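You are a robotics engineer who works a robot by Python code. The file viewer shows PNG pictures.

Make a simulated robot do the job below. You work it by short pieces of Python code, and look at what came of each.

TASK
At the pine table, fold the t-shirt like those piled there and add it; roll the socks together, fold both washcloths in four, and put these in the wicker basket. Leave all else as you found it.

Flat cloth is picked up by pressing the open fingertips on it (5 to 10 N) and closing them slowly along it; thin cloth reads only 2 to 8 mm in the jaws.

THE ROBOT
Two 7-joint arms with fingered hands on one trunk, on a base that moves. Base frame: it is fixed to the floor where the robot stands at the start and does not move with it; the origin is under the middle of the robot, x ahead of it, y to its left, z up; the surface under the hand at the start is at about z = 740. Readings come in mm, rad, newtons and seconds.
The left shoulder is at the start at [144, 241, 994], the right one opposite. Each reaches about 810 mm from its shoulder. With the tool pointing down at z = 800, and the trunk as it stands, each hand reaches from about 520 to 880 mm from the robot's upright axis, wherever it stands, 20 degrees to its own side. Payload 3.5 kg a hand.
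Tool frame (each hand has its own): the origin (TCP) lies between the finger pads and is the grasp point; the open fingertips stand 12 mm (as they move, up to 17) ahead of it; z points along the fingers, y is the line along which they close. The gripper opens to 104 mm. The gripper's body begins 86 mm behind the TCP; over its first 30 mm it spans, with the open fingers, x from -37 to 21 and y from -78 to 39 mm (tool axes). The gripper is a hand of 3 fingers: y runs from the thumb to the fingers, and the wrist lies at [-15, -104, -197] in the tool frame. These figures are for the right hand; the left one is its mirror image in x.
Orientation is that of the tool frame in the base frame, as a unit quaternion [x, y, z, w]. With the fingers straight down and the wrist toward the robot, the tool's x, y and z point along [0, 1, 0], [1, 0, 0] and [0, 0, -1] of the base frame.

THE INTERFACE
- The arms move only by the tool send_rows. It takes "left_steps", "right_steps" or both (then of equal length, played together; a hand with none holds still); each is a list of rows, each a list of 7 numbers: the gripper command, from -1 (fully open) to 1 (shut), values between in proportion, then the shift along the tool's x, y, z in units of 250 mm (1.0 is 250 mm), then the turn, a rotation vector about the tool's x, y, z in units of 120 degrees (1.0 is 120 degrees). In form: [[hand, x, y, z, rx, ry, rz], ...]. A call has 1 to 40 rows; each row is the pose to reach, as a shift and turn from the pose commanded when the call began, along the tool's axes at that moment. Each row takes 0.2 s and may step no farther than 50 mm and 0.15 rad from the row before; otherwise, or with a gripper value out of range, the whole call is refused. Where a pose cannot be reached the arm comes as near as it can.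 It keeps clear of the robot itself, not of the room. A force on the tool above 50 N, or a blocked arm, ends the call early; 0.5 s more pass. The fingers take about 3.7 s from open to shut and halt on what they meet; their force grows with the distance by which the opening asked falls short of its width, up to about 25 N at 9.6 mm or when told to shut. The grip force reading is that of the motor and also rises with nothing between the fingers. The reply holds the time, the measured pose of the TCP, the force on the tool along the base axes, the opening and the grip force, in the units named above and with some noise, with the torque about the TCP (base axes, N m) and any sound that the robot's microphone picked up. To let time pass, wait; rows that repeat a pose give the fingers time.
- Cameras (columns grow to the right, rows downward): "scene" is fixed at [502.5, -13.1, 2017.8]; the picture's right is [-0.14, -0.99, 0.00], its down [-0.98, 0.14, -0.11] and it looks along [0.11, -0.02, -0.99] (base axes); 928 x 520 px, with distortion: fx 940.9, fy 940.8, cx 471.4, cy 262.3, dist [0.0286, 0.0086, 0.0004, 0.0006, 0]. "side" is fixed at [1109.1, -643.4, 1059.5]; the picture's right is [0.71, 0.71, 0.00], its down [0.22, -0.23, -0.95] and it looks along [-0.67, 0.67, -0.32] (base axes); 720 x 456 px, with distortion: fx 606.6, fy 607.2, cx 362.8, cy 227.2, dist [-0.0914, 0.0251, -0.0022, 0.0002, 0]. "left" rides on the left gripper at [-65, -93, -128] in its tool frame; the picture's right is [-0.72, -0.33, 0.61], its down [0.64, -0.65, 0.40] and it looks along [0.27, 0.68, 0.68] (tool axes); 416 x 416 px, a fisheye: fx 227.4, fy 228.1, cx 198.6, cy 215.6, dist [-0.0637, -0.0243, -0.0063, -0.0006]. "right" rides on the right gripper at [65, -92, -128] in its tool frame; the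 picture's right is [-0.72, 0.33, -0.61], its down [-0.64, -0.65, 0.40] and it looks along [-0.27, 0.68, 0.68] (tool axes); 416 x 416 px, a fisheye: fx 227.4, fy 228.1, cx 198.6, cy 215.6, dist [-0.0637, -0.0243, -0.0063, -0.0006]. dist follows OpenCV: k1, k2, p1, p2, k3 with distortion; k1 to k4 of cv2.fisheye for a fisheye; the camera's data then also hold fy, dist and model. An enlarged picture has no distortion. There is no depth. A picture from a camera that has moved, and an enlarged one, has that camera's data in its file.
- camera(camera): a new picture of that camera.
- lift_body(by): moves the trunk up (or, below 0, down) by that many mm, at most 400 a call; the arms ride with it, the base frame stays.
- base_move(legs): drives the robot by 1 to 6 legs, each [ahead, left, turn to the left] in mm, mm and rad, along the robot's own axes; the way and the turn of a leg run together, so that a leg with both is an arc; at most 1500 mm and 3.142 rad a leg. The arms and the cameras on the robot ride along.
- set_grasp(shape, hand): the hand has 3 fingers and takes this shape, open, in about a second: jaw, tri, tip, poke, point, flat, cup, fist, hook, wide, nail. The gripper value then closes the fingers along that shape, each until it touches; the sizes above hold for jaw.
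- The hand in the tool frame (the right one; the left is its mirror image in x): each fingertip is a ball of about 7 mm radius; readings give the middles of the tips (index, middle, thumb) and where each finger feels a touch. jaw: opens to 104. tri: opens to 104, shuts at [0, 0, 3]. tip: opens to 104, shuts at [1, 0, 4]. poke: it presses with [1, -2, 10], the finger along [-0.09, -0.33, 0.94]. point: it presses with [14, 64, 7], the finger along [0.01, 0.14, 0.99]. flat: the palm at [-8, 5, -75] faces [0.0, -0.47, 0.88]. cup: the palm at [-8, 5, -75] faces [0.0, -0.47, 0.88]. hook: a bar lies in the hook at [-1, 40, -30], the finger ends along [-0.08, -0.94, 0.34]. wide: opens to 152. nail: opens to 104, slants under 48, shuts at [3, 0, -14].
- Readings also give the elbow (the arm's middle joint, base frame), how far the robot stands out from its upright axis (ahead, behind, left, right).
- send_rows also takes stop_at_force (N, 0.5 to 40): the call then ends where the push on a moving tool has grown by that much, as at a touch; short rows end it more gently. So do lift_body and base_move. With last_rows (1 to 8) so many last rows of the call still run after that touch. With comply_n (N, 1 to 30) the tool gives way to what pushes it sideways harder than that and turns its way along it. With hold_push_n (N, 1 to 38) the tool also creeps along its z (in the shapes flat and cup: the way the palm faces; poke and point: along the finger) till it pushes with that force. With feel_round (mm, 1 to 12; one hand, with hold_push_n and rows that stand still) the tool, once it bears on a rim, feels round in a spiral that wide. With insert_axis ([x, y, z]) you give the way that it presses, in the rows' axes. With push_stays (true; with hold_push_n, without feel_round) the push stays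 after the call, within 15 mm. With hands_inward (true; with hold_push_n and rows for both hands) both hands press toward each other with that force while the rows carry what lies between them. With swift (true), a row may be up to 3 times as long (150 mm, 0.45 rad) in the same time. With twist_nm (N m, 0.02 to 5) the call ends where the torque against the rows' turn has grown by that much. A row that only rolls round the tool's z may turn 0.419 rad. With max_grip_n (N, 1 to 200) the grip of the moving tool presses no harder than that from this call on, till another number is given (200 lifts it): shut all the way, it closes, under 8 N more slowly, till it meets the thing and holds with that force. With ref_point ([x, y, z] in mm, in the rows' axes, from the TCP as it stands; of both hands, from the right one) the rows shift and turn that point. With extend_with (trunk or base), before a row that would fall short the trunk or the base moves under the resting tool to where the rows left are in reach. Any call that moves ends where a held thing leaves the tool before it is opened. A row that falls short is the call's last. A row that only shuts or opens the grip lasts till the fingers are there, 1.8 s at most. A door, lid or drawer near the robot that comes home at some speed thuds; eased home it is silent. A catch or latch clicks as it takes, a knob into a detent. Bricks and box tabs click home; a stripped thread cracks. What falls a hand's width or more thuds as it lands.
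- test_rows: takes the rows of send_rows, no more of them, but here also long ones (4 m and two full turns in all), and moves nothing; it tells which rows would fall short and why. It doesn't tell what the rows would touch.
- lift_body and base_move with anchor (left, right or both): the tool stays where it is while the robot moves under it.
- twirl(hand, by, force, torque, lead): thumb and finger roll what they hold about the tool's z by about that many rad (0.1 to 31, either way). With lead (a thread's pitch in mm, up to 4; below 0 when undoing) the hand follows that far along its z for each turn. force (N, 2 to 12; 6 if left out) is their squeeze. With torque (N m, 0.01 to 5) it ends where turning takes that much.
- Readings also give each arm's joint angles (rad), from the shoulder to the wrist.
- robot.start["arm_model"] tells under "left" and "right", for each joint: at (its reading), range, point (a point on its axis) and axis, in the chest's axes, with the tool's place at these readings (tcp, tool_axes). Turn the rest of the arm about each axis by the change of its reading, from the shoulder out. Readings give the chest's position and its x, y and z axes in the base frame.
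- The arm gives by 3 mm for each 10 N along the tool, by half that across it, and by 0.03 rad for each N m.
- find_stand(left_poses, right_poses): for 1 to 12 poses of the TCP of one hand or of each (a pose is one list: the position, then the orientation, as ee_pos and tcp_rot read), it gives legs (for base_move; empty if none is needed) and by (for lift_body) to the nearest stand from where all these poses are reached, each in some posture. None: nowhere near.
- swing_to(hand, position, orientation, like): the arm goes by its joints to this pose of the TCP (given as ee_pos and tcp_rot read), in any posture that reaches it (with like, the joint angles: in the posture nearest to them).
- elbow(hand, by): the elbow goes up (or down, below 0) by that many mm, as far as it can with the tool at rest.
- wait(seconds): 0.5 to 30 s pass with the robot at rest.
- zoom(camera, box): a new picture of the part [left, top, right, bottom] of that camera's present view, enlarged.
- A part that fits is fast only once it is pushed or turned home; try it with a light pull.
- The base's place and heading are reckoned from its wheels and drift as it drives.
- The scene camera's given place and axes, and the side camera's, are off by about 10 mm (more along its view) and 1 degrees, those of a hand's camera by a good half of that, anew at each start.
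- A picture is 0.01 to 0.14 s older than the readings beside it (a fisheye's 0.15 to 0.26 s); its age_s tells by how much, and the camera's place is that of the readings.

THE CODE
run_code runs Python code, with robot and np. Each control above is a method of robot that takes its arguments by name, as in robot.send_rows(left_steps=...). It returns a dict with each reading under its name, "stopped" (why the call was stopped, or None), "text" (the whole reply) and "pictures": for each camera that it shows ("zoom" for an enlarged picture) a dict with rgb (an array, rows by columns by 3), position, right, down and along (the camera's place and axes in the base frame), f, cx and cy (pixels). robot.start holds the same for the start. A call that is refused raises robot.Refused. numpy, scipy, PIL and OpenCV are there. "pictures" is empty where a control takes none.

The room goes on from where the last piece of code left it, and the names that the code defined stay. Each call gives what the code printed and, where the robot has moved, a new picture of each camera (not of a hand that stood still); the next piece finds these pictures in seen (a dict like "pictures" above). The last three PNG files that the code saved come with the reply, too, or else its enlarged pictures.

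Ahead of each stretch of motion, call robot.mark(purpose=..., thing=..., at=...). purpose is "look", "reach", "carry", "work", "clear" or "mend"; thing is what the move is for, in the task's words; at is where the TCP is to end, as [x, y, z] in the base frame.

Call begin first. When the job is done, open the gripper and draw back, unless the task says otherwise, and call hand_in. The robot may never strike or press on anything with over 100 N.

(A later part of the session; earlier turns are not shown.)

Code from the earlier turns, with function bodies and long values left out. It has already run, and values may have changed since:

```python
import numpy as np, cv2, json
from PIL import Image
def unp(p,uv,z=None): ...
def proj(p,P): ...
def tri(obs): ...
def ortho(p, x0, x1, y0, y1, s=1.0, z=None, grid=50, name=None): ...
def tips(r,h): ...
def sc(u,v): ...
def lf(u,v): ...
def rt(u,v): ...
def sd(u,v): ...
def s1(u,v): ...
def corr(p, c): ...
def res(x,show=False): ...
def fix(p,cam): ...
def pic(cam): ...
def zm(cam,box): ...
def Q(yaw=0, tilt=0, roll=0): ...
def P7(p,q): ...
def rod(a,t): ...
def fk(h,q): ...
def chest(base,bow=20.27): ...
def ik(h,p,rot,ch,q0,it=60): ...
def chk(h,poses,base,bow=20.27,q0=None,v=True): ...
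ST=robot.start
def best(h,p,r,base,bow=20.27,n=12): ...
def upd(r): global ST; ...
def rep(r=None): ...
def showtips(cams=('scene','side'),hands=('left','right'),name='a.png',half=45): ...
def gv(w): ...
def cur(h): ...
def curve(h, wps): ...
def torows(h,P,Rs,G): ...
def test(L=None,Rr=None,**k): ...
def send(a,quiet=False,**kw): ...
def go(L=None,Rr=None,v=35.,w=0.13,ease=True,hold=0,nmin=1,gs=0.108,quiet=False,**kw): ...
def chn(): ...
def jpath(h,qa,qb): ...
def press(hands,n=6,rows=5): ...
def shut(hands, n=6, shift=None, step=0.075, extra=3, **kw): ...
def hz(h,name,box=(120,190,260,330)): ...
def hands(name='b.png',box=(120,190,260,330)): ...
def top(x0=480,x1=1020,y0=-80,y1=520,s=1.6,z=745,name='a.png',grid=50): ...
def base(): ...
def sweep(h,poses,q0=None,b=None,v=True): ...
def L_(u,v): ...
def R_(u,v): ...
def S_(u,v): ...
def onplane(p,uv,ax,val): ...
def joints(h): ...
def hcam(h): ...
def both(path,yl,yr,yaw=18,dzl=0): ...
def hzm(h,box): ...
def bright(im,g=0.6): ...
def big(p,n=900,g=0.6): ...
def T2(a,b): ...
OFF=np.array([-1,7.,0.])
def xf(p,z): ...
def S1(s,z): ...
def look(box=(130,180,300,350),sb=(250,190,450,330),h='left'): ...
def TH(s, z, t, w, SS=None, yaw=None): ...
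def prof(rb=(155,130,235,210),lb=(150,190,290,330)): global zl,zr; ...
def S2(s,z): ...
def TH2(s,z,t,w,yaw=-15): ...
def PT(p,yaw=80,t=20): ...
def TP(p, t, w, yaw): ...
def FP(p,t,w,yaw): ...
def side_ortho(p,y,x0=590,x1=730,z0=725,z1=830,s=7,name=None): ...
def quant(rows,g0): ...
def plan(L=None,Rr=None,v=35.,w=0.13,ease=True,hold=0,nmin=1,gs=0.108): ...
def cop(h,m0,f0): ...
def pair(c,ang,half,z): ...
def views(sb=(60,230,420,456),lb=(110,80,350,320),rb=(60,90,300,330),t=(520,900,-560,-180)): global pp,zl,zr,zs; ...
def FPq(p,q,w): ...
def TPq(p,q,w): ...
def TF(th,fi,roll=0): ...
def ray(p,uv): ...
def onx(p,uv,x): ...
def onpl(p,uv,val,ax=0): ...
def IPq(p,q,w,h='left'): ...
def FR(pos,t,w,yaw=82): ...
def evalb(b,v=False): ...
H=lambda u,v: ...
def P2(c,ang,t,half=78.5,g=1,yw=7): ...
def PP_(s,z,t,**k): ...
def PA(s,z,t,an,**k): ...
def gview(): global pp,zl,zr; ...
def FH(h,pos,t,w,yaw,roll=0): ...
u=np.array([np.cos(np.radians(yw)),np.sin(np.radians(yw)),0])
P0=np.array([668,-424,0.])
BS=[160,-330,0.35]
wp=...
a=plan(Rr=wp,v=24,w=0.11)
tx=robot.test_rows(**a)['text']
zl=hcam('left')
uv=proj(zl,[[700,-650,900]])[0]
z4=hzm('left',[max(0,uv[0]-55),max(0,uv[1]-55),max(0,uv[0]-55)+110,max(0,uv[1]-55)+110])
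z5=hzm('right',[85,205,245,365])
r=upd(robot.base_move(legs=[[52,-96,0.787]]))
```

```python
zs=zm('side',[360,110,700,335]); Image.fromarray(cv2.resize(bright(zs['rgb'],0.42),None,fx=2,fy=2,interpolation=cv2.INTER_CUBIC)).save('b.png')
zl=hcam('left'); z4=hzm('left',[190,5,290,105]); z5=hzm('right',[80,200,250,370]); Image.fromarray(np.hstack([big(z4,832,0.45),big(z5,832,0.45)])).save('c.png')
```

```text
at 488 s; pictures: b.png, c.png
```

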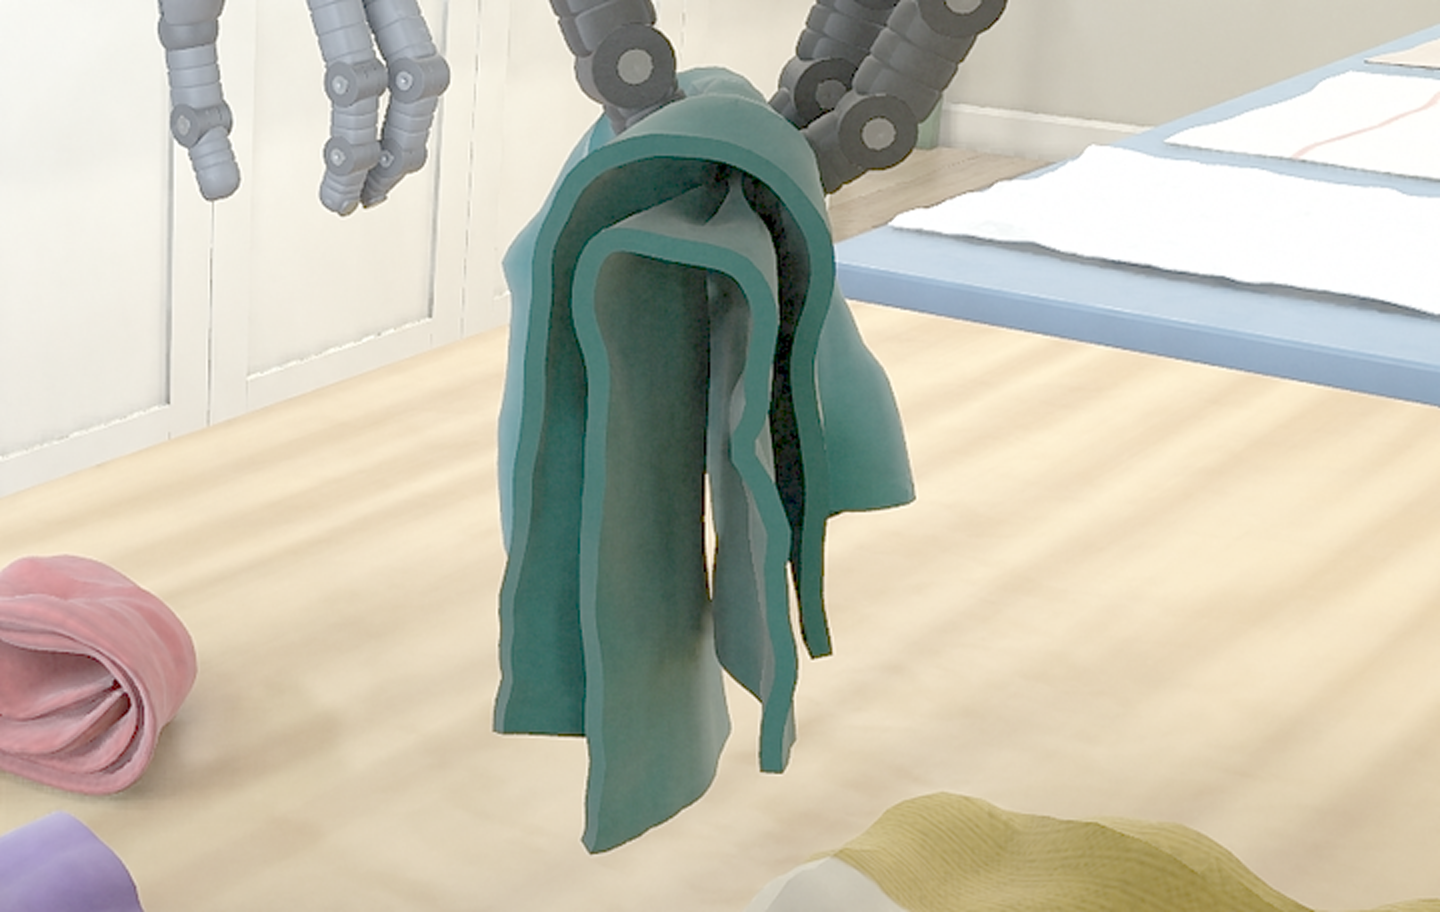

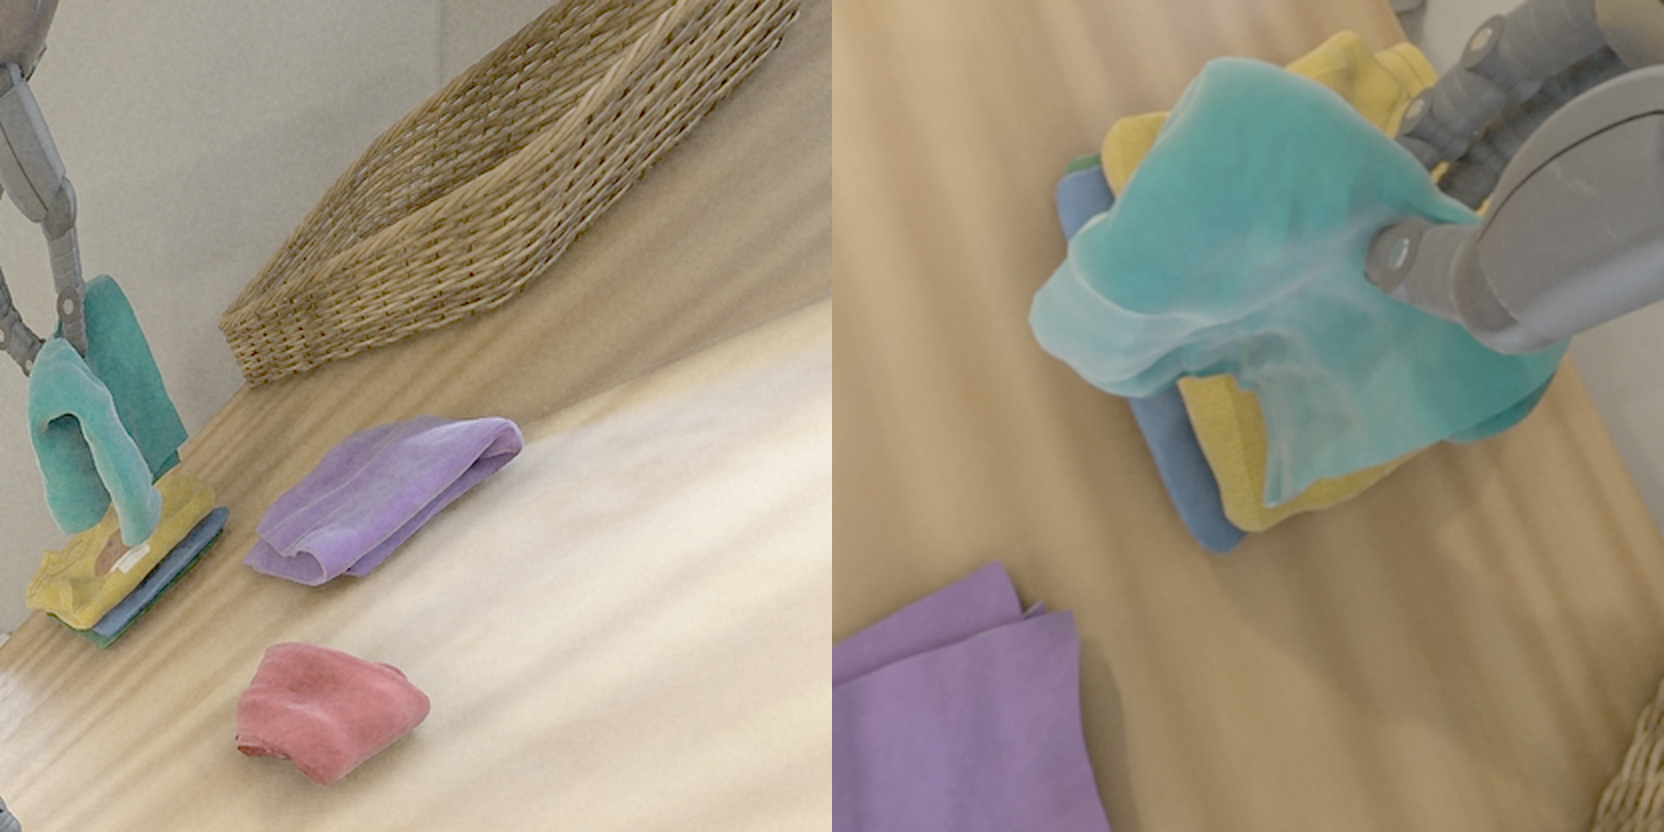

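```python
wp=[([925,-370,985],Q(22,7),1),([975,-545,988],Q(7,10),1),([1005,-608,972],Q(1,12),1)]
a=plan(Rr=wp,v=30,w=0.1); tx=robot.test_rows(**a)['text']; print(len(a['right_steps']),tx[:100])
if tx.startswith('every row'):
    robot.mark(purpose='carry',thing='green washcloth to the wicker basket',at=[986,-617,776])
    send(a)
    zr=hcam('right'); zr1=zr; Image.fromarray(big(zr,1100,0.45)).save('c.png')
    ortho(zr,800,1180,-760,-470,2.2,750,20,'a.png'); A=np.array(Image.open('a.png')); ortho(zr,800,1180,-760,-470,2.2,826,20,'a.png'); B_=np.array(Image.open('a.png'))
    Image.fromarray(bright(np.hstack([A,B_]),0.45)).save('a.png')
```

```text
16 every row is in reach
right fingertips at the last pose, as now bent (base frame): [[1017.0, -608.0,
t 491.8 stopped None base [160.3, -327.8, 0.335] chest [277.7, -287.6, 999.1]
  left [577.4, 13.9, 879.9] w 45.6 gf 0.1 F [0.2, -0.6, -0.2] q [ 2.01  1.12 -1.35  2.4   1.22 -1.31  0.98] elb [280.0, 242.0, 1012.0]
  right [1006.6, -615.1, 972.8] w 9.4 gf 16.7 F [0.1, 0.2, -0.2] q [ 2.17  1.06 -1.4   1.08  1.23 -1.14  0.32] elb [610.0, -692.0, 1038.0]
  >> right joints allow a turn about the tool's z of: [1.396, -0.698]
at 492 s; pictures: scene, right, side, c.png, a.png
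```

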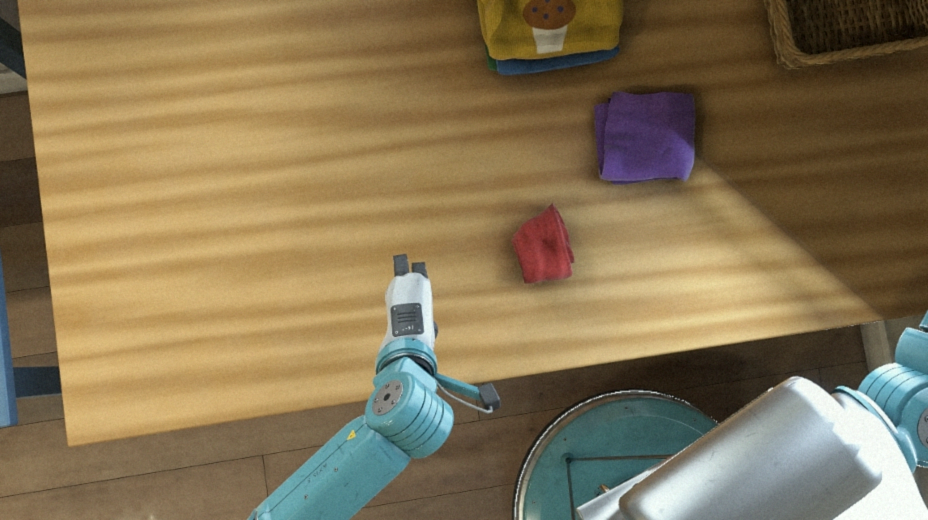

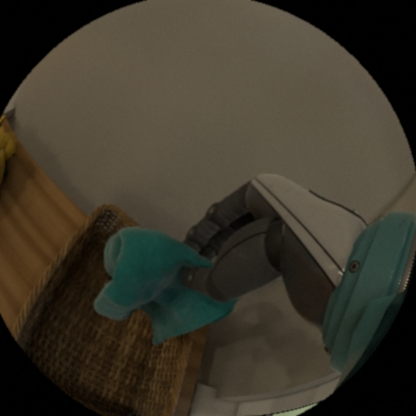

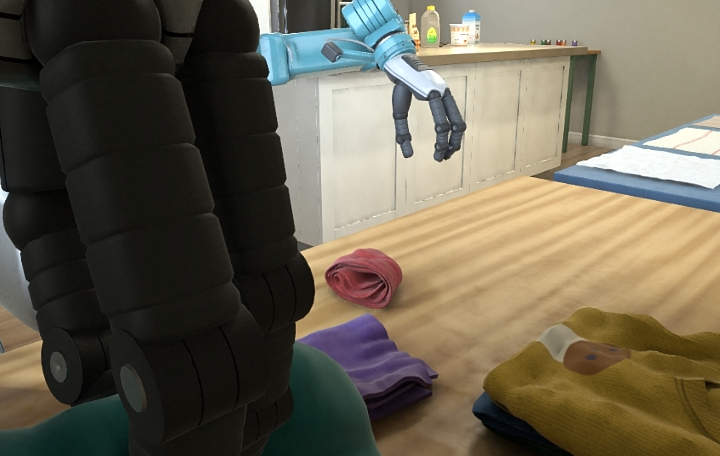

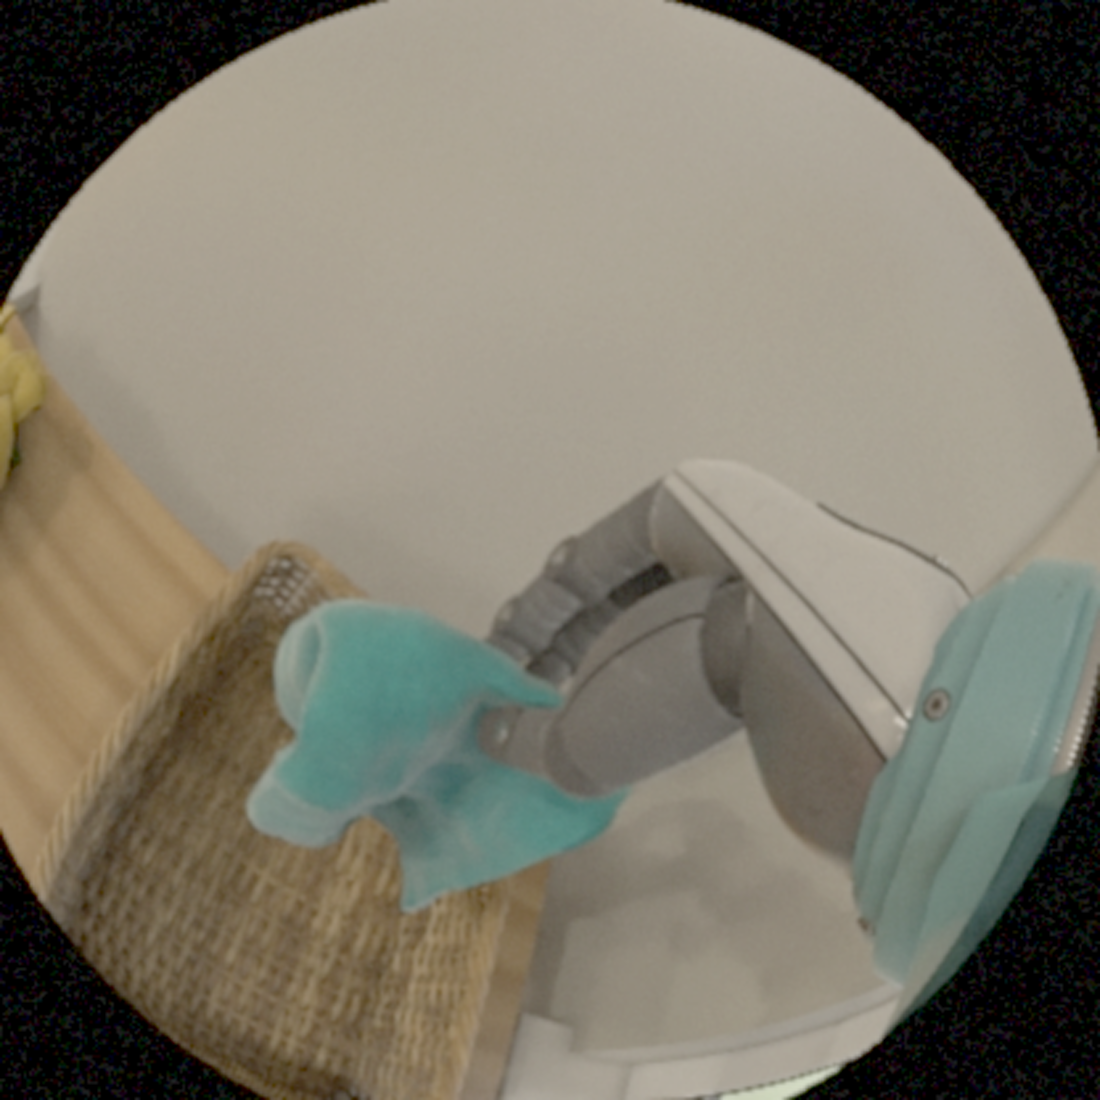

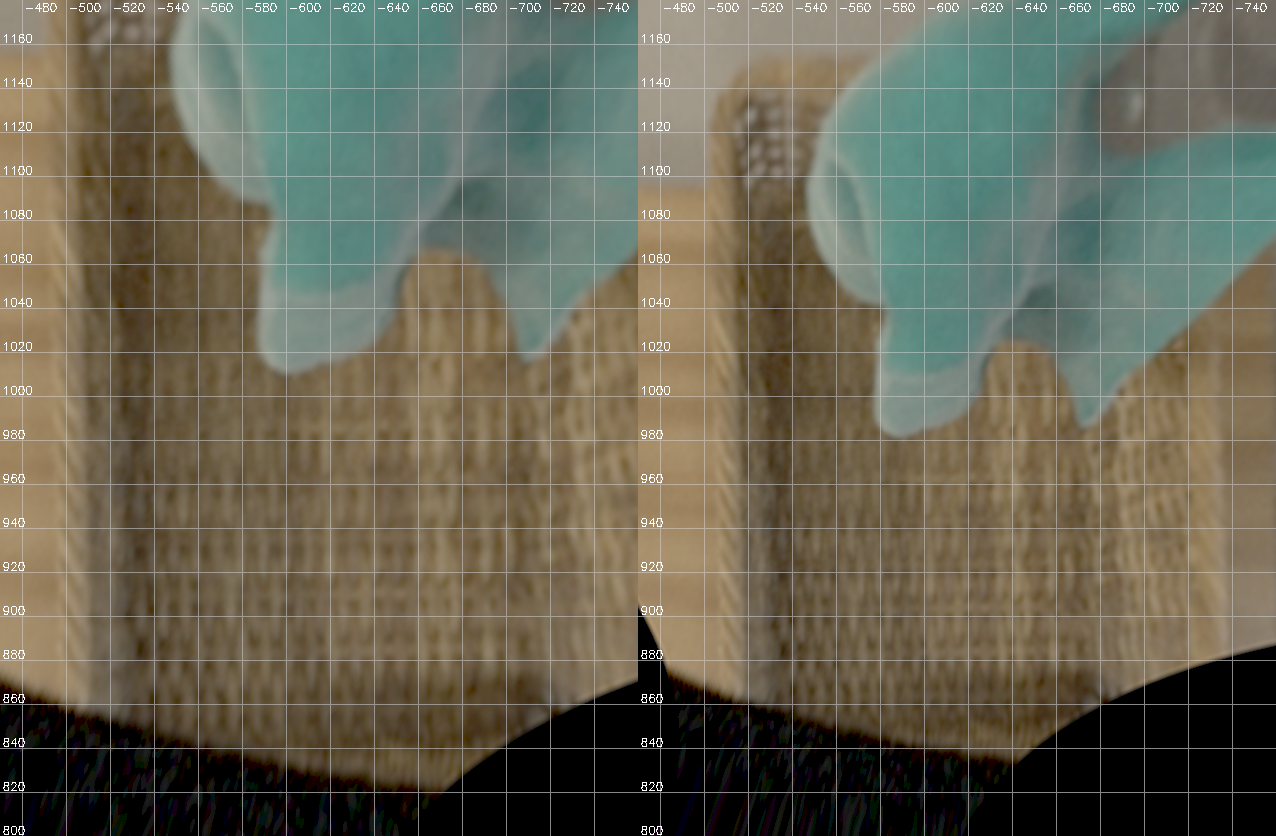

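```python
X0=1094; Y0=-619
arc=[(0,902,17),(3,884,17),(16,871,17),(40,857,17),(66,840,18),(90,819,19),(108,795,20),(116,778,20)]
wp=[([1050,-616,945],Q(1,15),1),([1083,Y0,920],Q(1,17),1)]+[([X0-d,Y0,z],Q(1,t),1) for d,z,t in arc]
a=plan(Rr=wp,v=14); tx=robot.test_rows(**a)['text']; print(len(a['right_steps']),tx[:200])
def bview(box=(90,150,280,340),z=760):
    global zr
    zr=hcam('right'); z5=hzm('right',list(box)); Image.fromarray(np.hstack([big(zr,832,0.45),big(z5,832,0.45)])).save('c.png')
    ortho(zr,820,1180,-760,-480,2.6,z,20,'a.png'); Image.fromarray(bright(np.array(Image.open('a.png')),0.45)).save('a.png')
if tx.startswith('every row'):
    robot.mark(purpose='carry',thing='green washcloth: lay it in the wicker basket',at=[979,-626,778])
    send(a); bview()
```

```text
23 every row is in reach
right fingertips at the last pose, as now bent (base frame): [[987.0, -619.0, 778.0], [992.0, -637.0, 779.0], [969.0, -632.0, 774.0]]
t 499.5 stopped None base [160.7, -327.9, 0.335] chest [276.7, -287.3, 1001.3]
  left [577.4, 14.4, 879.4] w 45.6 gf 0.2 F [0.3, -0.6, 0.2] q [ 2.    1.12 -1.35  2.4   1.21 -1.31  0.98] elb [279.0, 242.0, 1013.0]
  right [979.8, -627.7, 785.0] w 9.4 gf 15.9 F [0.6, -0.3, -0.1] q [ 0.96  0.44  0.45  1.49  0.31 -1.24 -0.21] elb [582.0, -586.0, 789.0]
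  >> right joints allow a turn about the tool's z of: [2.094, -1.396] | the right forearm leant on something, up to 47 N | hardest press of base, trunk or arm so far: 46 N
at 500 s; hardest press of base, trunk or arm so far: 46 N; pictures: scene, right, side, c.png, a.png
```

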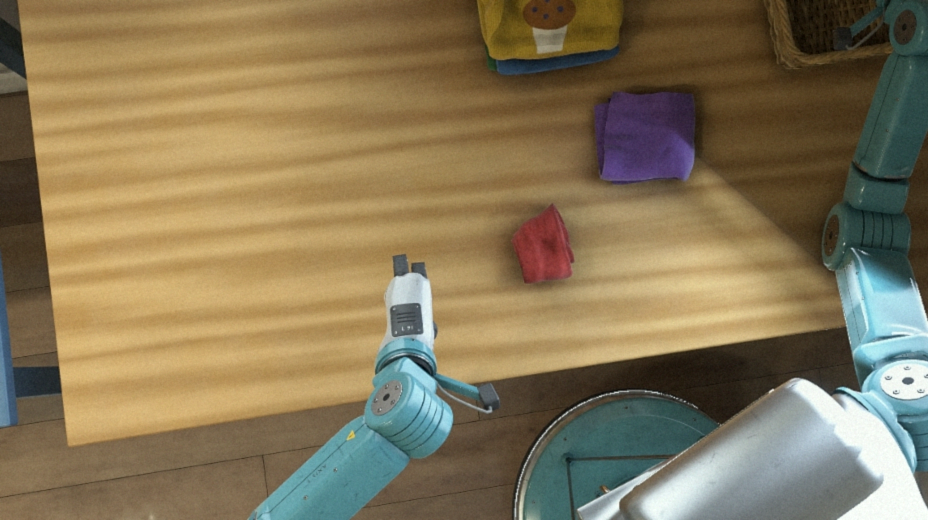

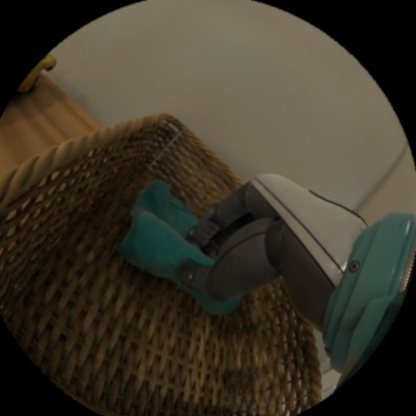

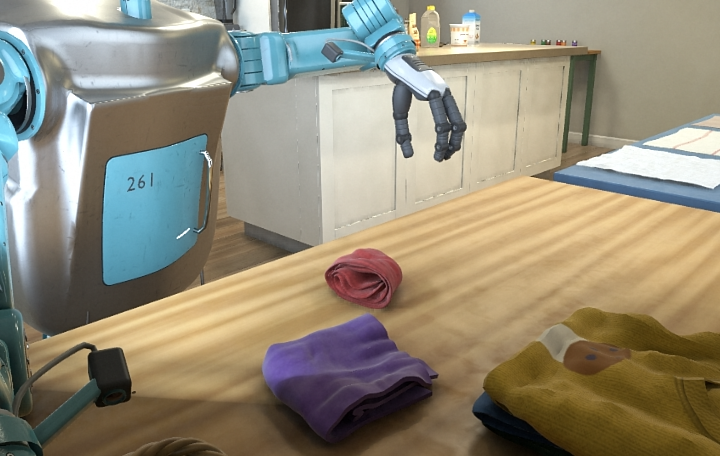

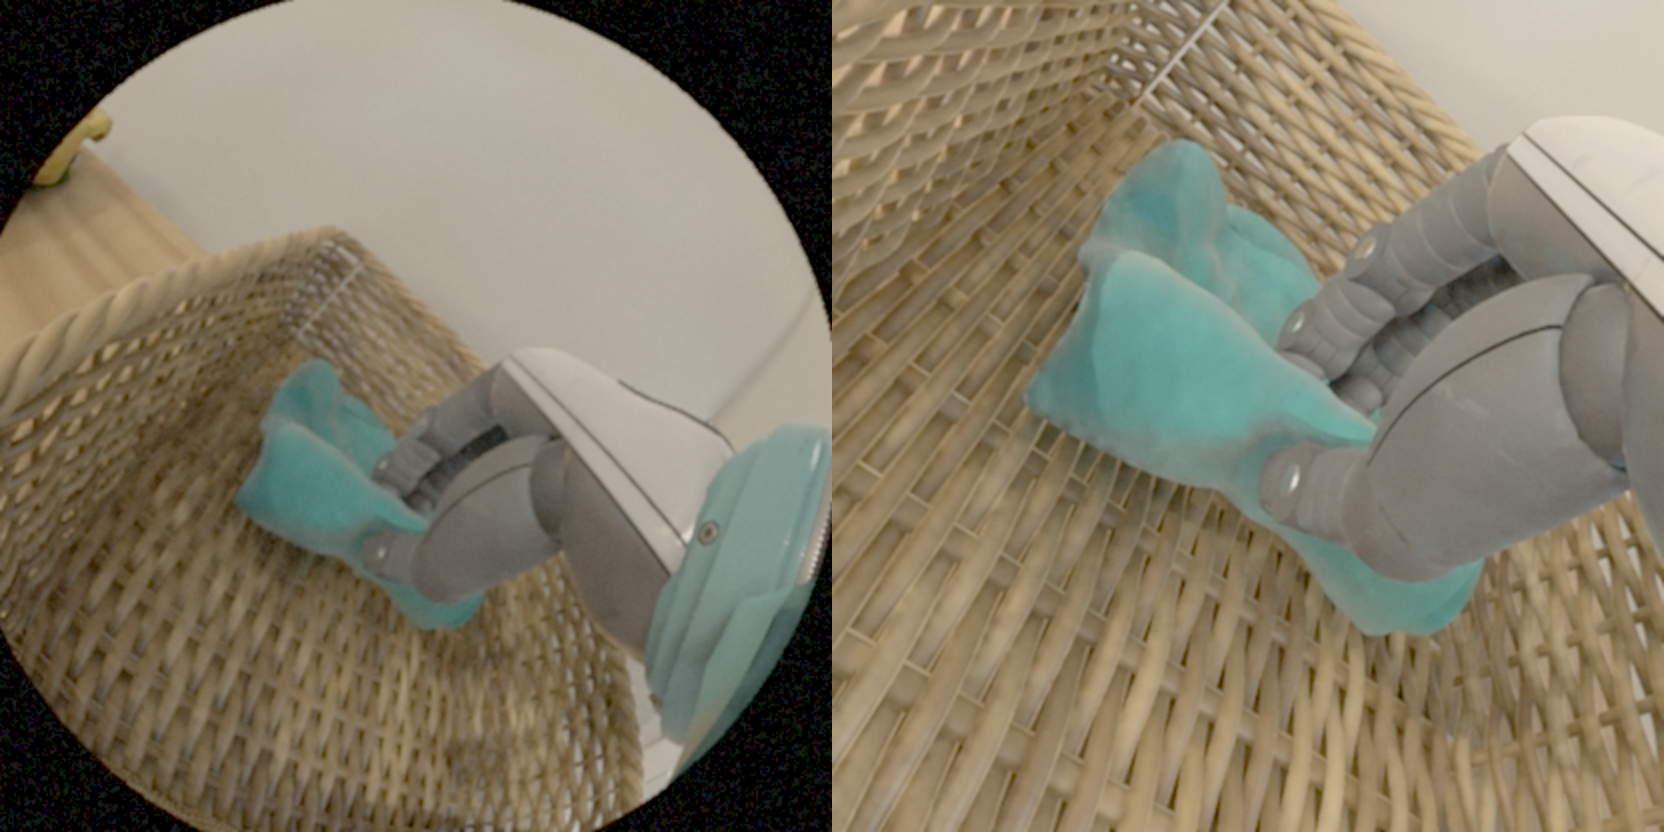

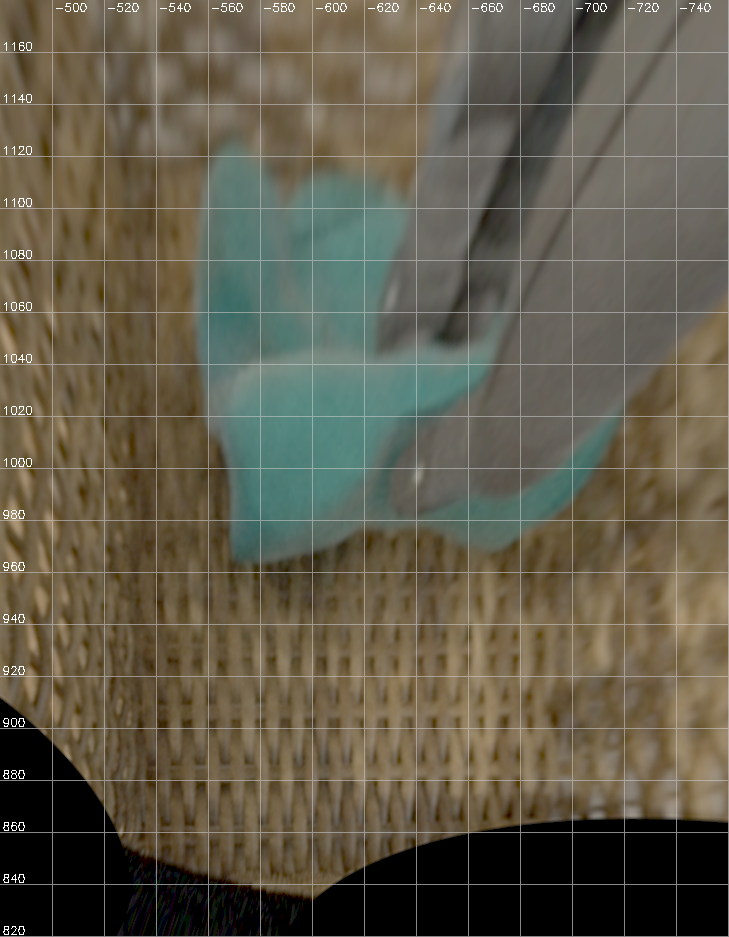

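```python
robot.mark(purpose='mend',thing='lift the right elbow off the table',at=[979,-626,778])
r=upd(robot.elbow(hand='right',by=130)); rep(r); print([l for l in r['text'].split('\n') if not l.startswith(('left_','right_'))])
bview()
```

```text
t 500.2 stopped stopped (right hand): the arm was blocked (forearm on something outside); the commanded pose is now the measured one base [159.9, -327.5, 0.335] chest [275.8, -286.3, 1000.4]
  left [576.6, 15.2, 878.5] w 45.6 gf 0.1 F [0.4, -0.5, -0.1] q [ 2.    1.12 -1.35  2.4   1.21 -1.31  0.98] elb [279.0, 242.0, 1012.0]
  right [979.9, -626.2, 787.3] w 9.4 gf 16.4 F [0.3, 0.1, -0.6] q [ 0.96  0.44  0.45  1.49  0.31 -1.24 -0.21] elb [582.0, -587.0, 789.0]
['time: 500.2', 'right hand out of reach, approached as far as the arm can: row 1', 'the right forearm leant on something, up to 57 N', 'trunk travel left (down, up): [-95.0, 659.0]', 'robot x, y, heading: [159.9, -327.5, 0.335]', 'stands out: [720.0, 240.0, 560.0, 580.0]', 'chest position: [275.8, -286.3, 1000.4]', 'chest axes: [[0.8879, 0.303, -0.3463], [-0.3235, 0.9462, -0.0015], [0.3272, 0.1133, 0.9381]]', 'hardest press of base, trunk or arm so far: 56 N', 'stops so far: 1', 'stopped (right hand): the arm was blocked (forearm on something outside); the commanded pose is now the measured one']
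at 500 s; hardest press of base, trunk or arm so far: 56 N; pictures: scene, side, c.png, a.png
```

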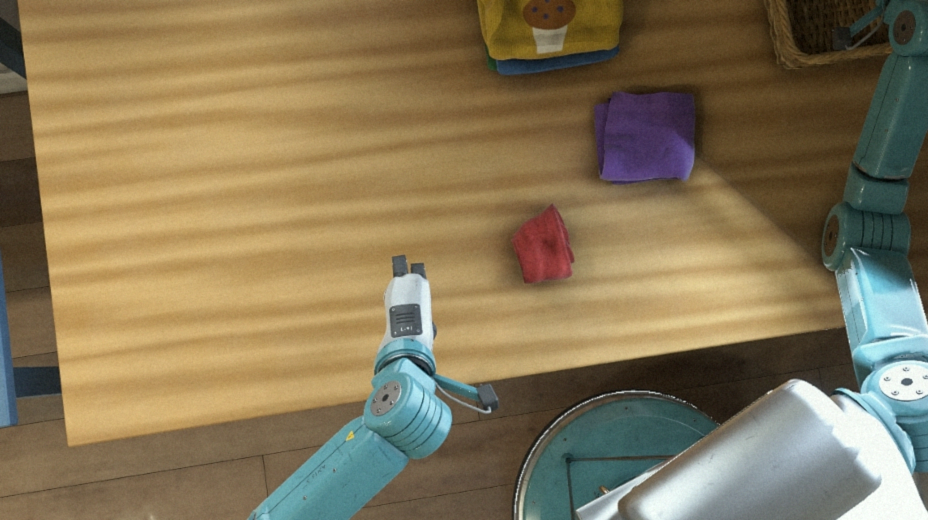

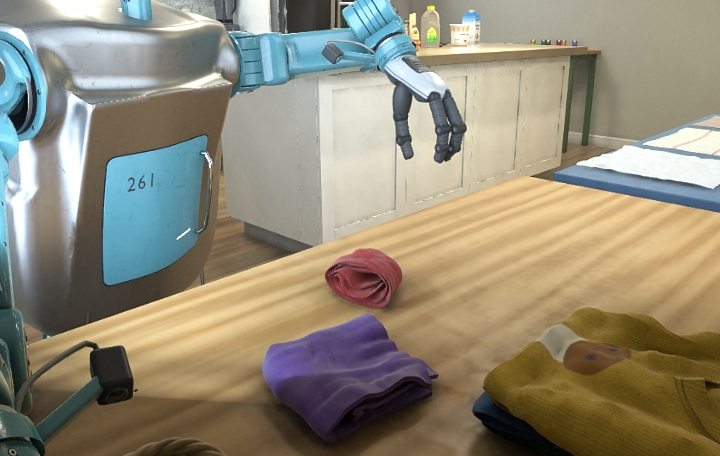

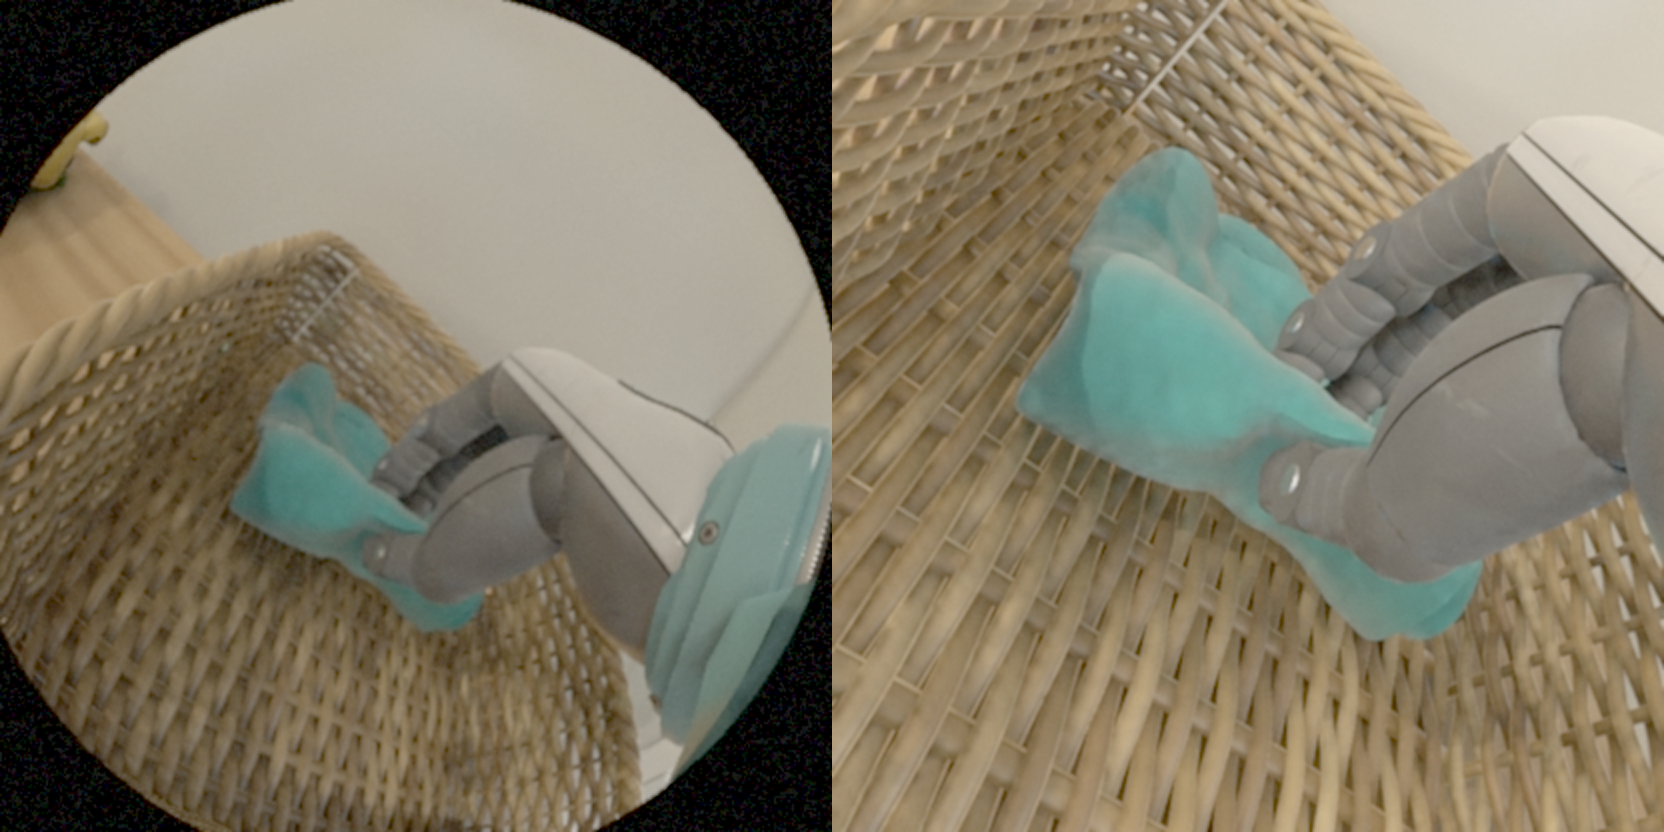

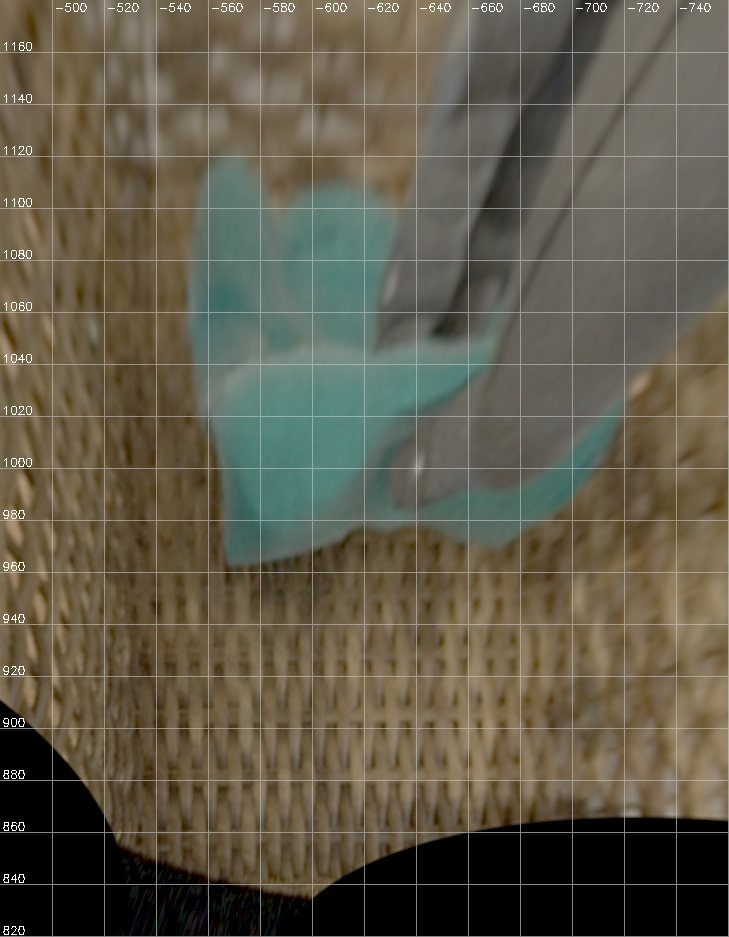

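```python
p,qq=cur('right'); print(p,(qq*Q(1,20).inv()).as_rotvec().round(3))
wp=[(p+[2,0,4],Q(1,6),1)]
sweep('right',[(w_[0],w_[1]) for w_ in wp])
a=plan(Rr=wp,v=10,w=0.08); tx=robot.test_rows(**a)['text']; print(len(a['right_steps']),tx[:200]); print(np.round(a['right_steps'],3))
if tx.startswith('every row'):
    r=send(a)
```

```text
[ 978.9 -619.2  787.3] [-0.004 -0.011 -0.005]
  right [ 981. -619.  791.] [] err 0 margin 0.59 j6 elbow [ 612. -606.  844.] q [ 1.15  0.61  0.2   1.24  0.38 -1.41 -0.09]
5 every row is in reach
right fingertips at the last pose, as now bent (base frame): [[993.0, -620.0, 787.0], [997.0, -638.0, 786.0], [974.0, -633.0, 787.0]]
[[ 1.    -0.     0.002 -0.002  0.017  0.    -0.   ]
 [ 1.    -0.     0.006 -0.005  0.052  0.001 -0.001]
 [ 1.    -0.     0.009 -0.009  0.087  0.002 -0.001]
 [ 1.    -0.     0.012 -0.011  0.111  0.002 -0.002]
 [ 1.    -0.     0.013 -0.012  0.122  0.002 -0.002]]
t 501.5 stopped None base [160.3, -327.8, 0.335] chest [277.1, -287.6, 1000.6]
  left [577.8, 13.9, 879.2] w 45.6 gf 0.0 F [0.4, -0.8, -0.2] q [ 2.    1.12 -1.35  2.4   1.21 -1.31  0.98] elb [279.0, 242.0, 1013.0]
  right [982.4, -627.0, 788.6] w 9.4 gf 16.0 F [-0.1, 0.0, -0.8] q [ 1.18  0.52  0.32  1.24  0.26 -1.45 -0.18] elb [620.0, -591.0, 839.0]
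  >> right joints allow a turn about the tool's z of: [1.571, -0.873] | the right forearm leant on something, up to 24 N | hardest press of base, trunk or arm so far: 56 N | stops so far: 1
at 501 s; hardest press of base, trunk or arm so far: 56 N; pictures: scene, right, side
```

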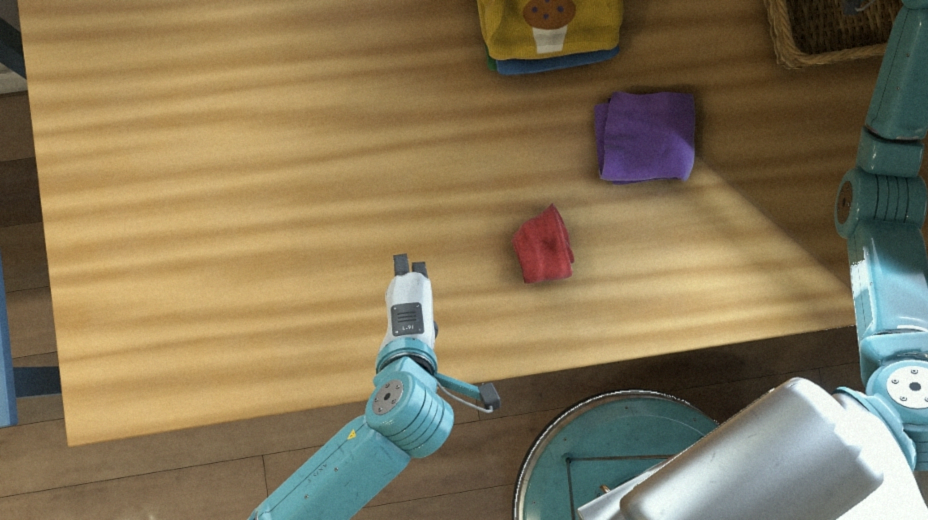

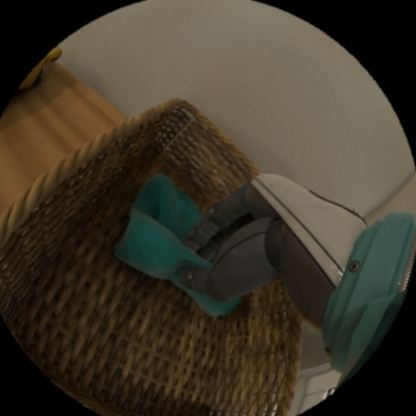

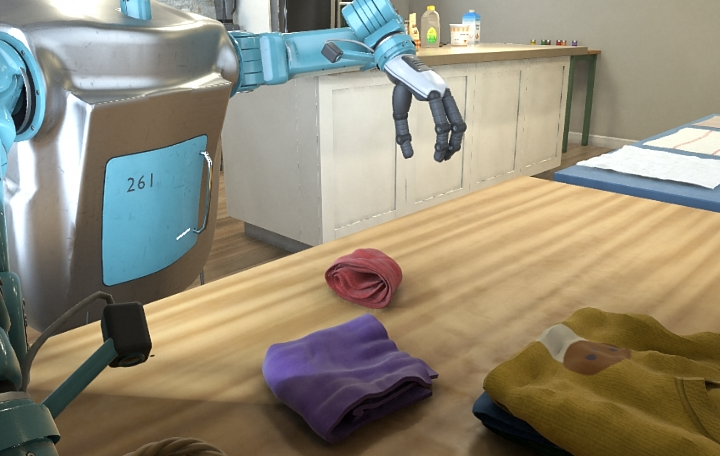

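```python
r=upd(robot.elbow(hand='right',by=130)); rep(r); print([l for l in r['text'].split('\n') if not l.startswith(('left_','right_','chest'))])
bview()
```

```text
t 503.5 stopped None base [160.3, -327.8, 0.335] chest [276.8, -287.8, 1001.3]
  left [577.8, 13.8, 878.8] w 45.6 gf 0.1 F [0.7, -0.1, 0.0] q [ 2.    1.12 -1.35  2.4   1.21 -1.31  0.98] elb [279.0, 242.0, 1013.0]
  right [982.5, -626.9, 788.5] w 9.4 gf 15.9 F [-0.1, -0.3, -0.6] q [ 1.84  0.01  1.52  1.24 -0.84 -1.18 -1.06] elb [666.0, -441.0, 970.0]
['time: 503.5', 'trunk travel left (down, up): [-95.0, 659.0]', 'robot x, y, heading: [160.3, -327.8, 0.335]', 'stands out: [730.0, 240.0, 560.0, 580.0]', 'hardest press of base, trunk or arm so far: 56 N', 'stops so far: 1']
at 503 s; hardest press of base, trunk or arm so far: 56 N; pictures: scene, side, c.png, a.png
```

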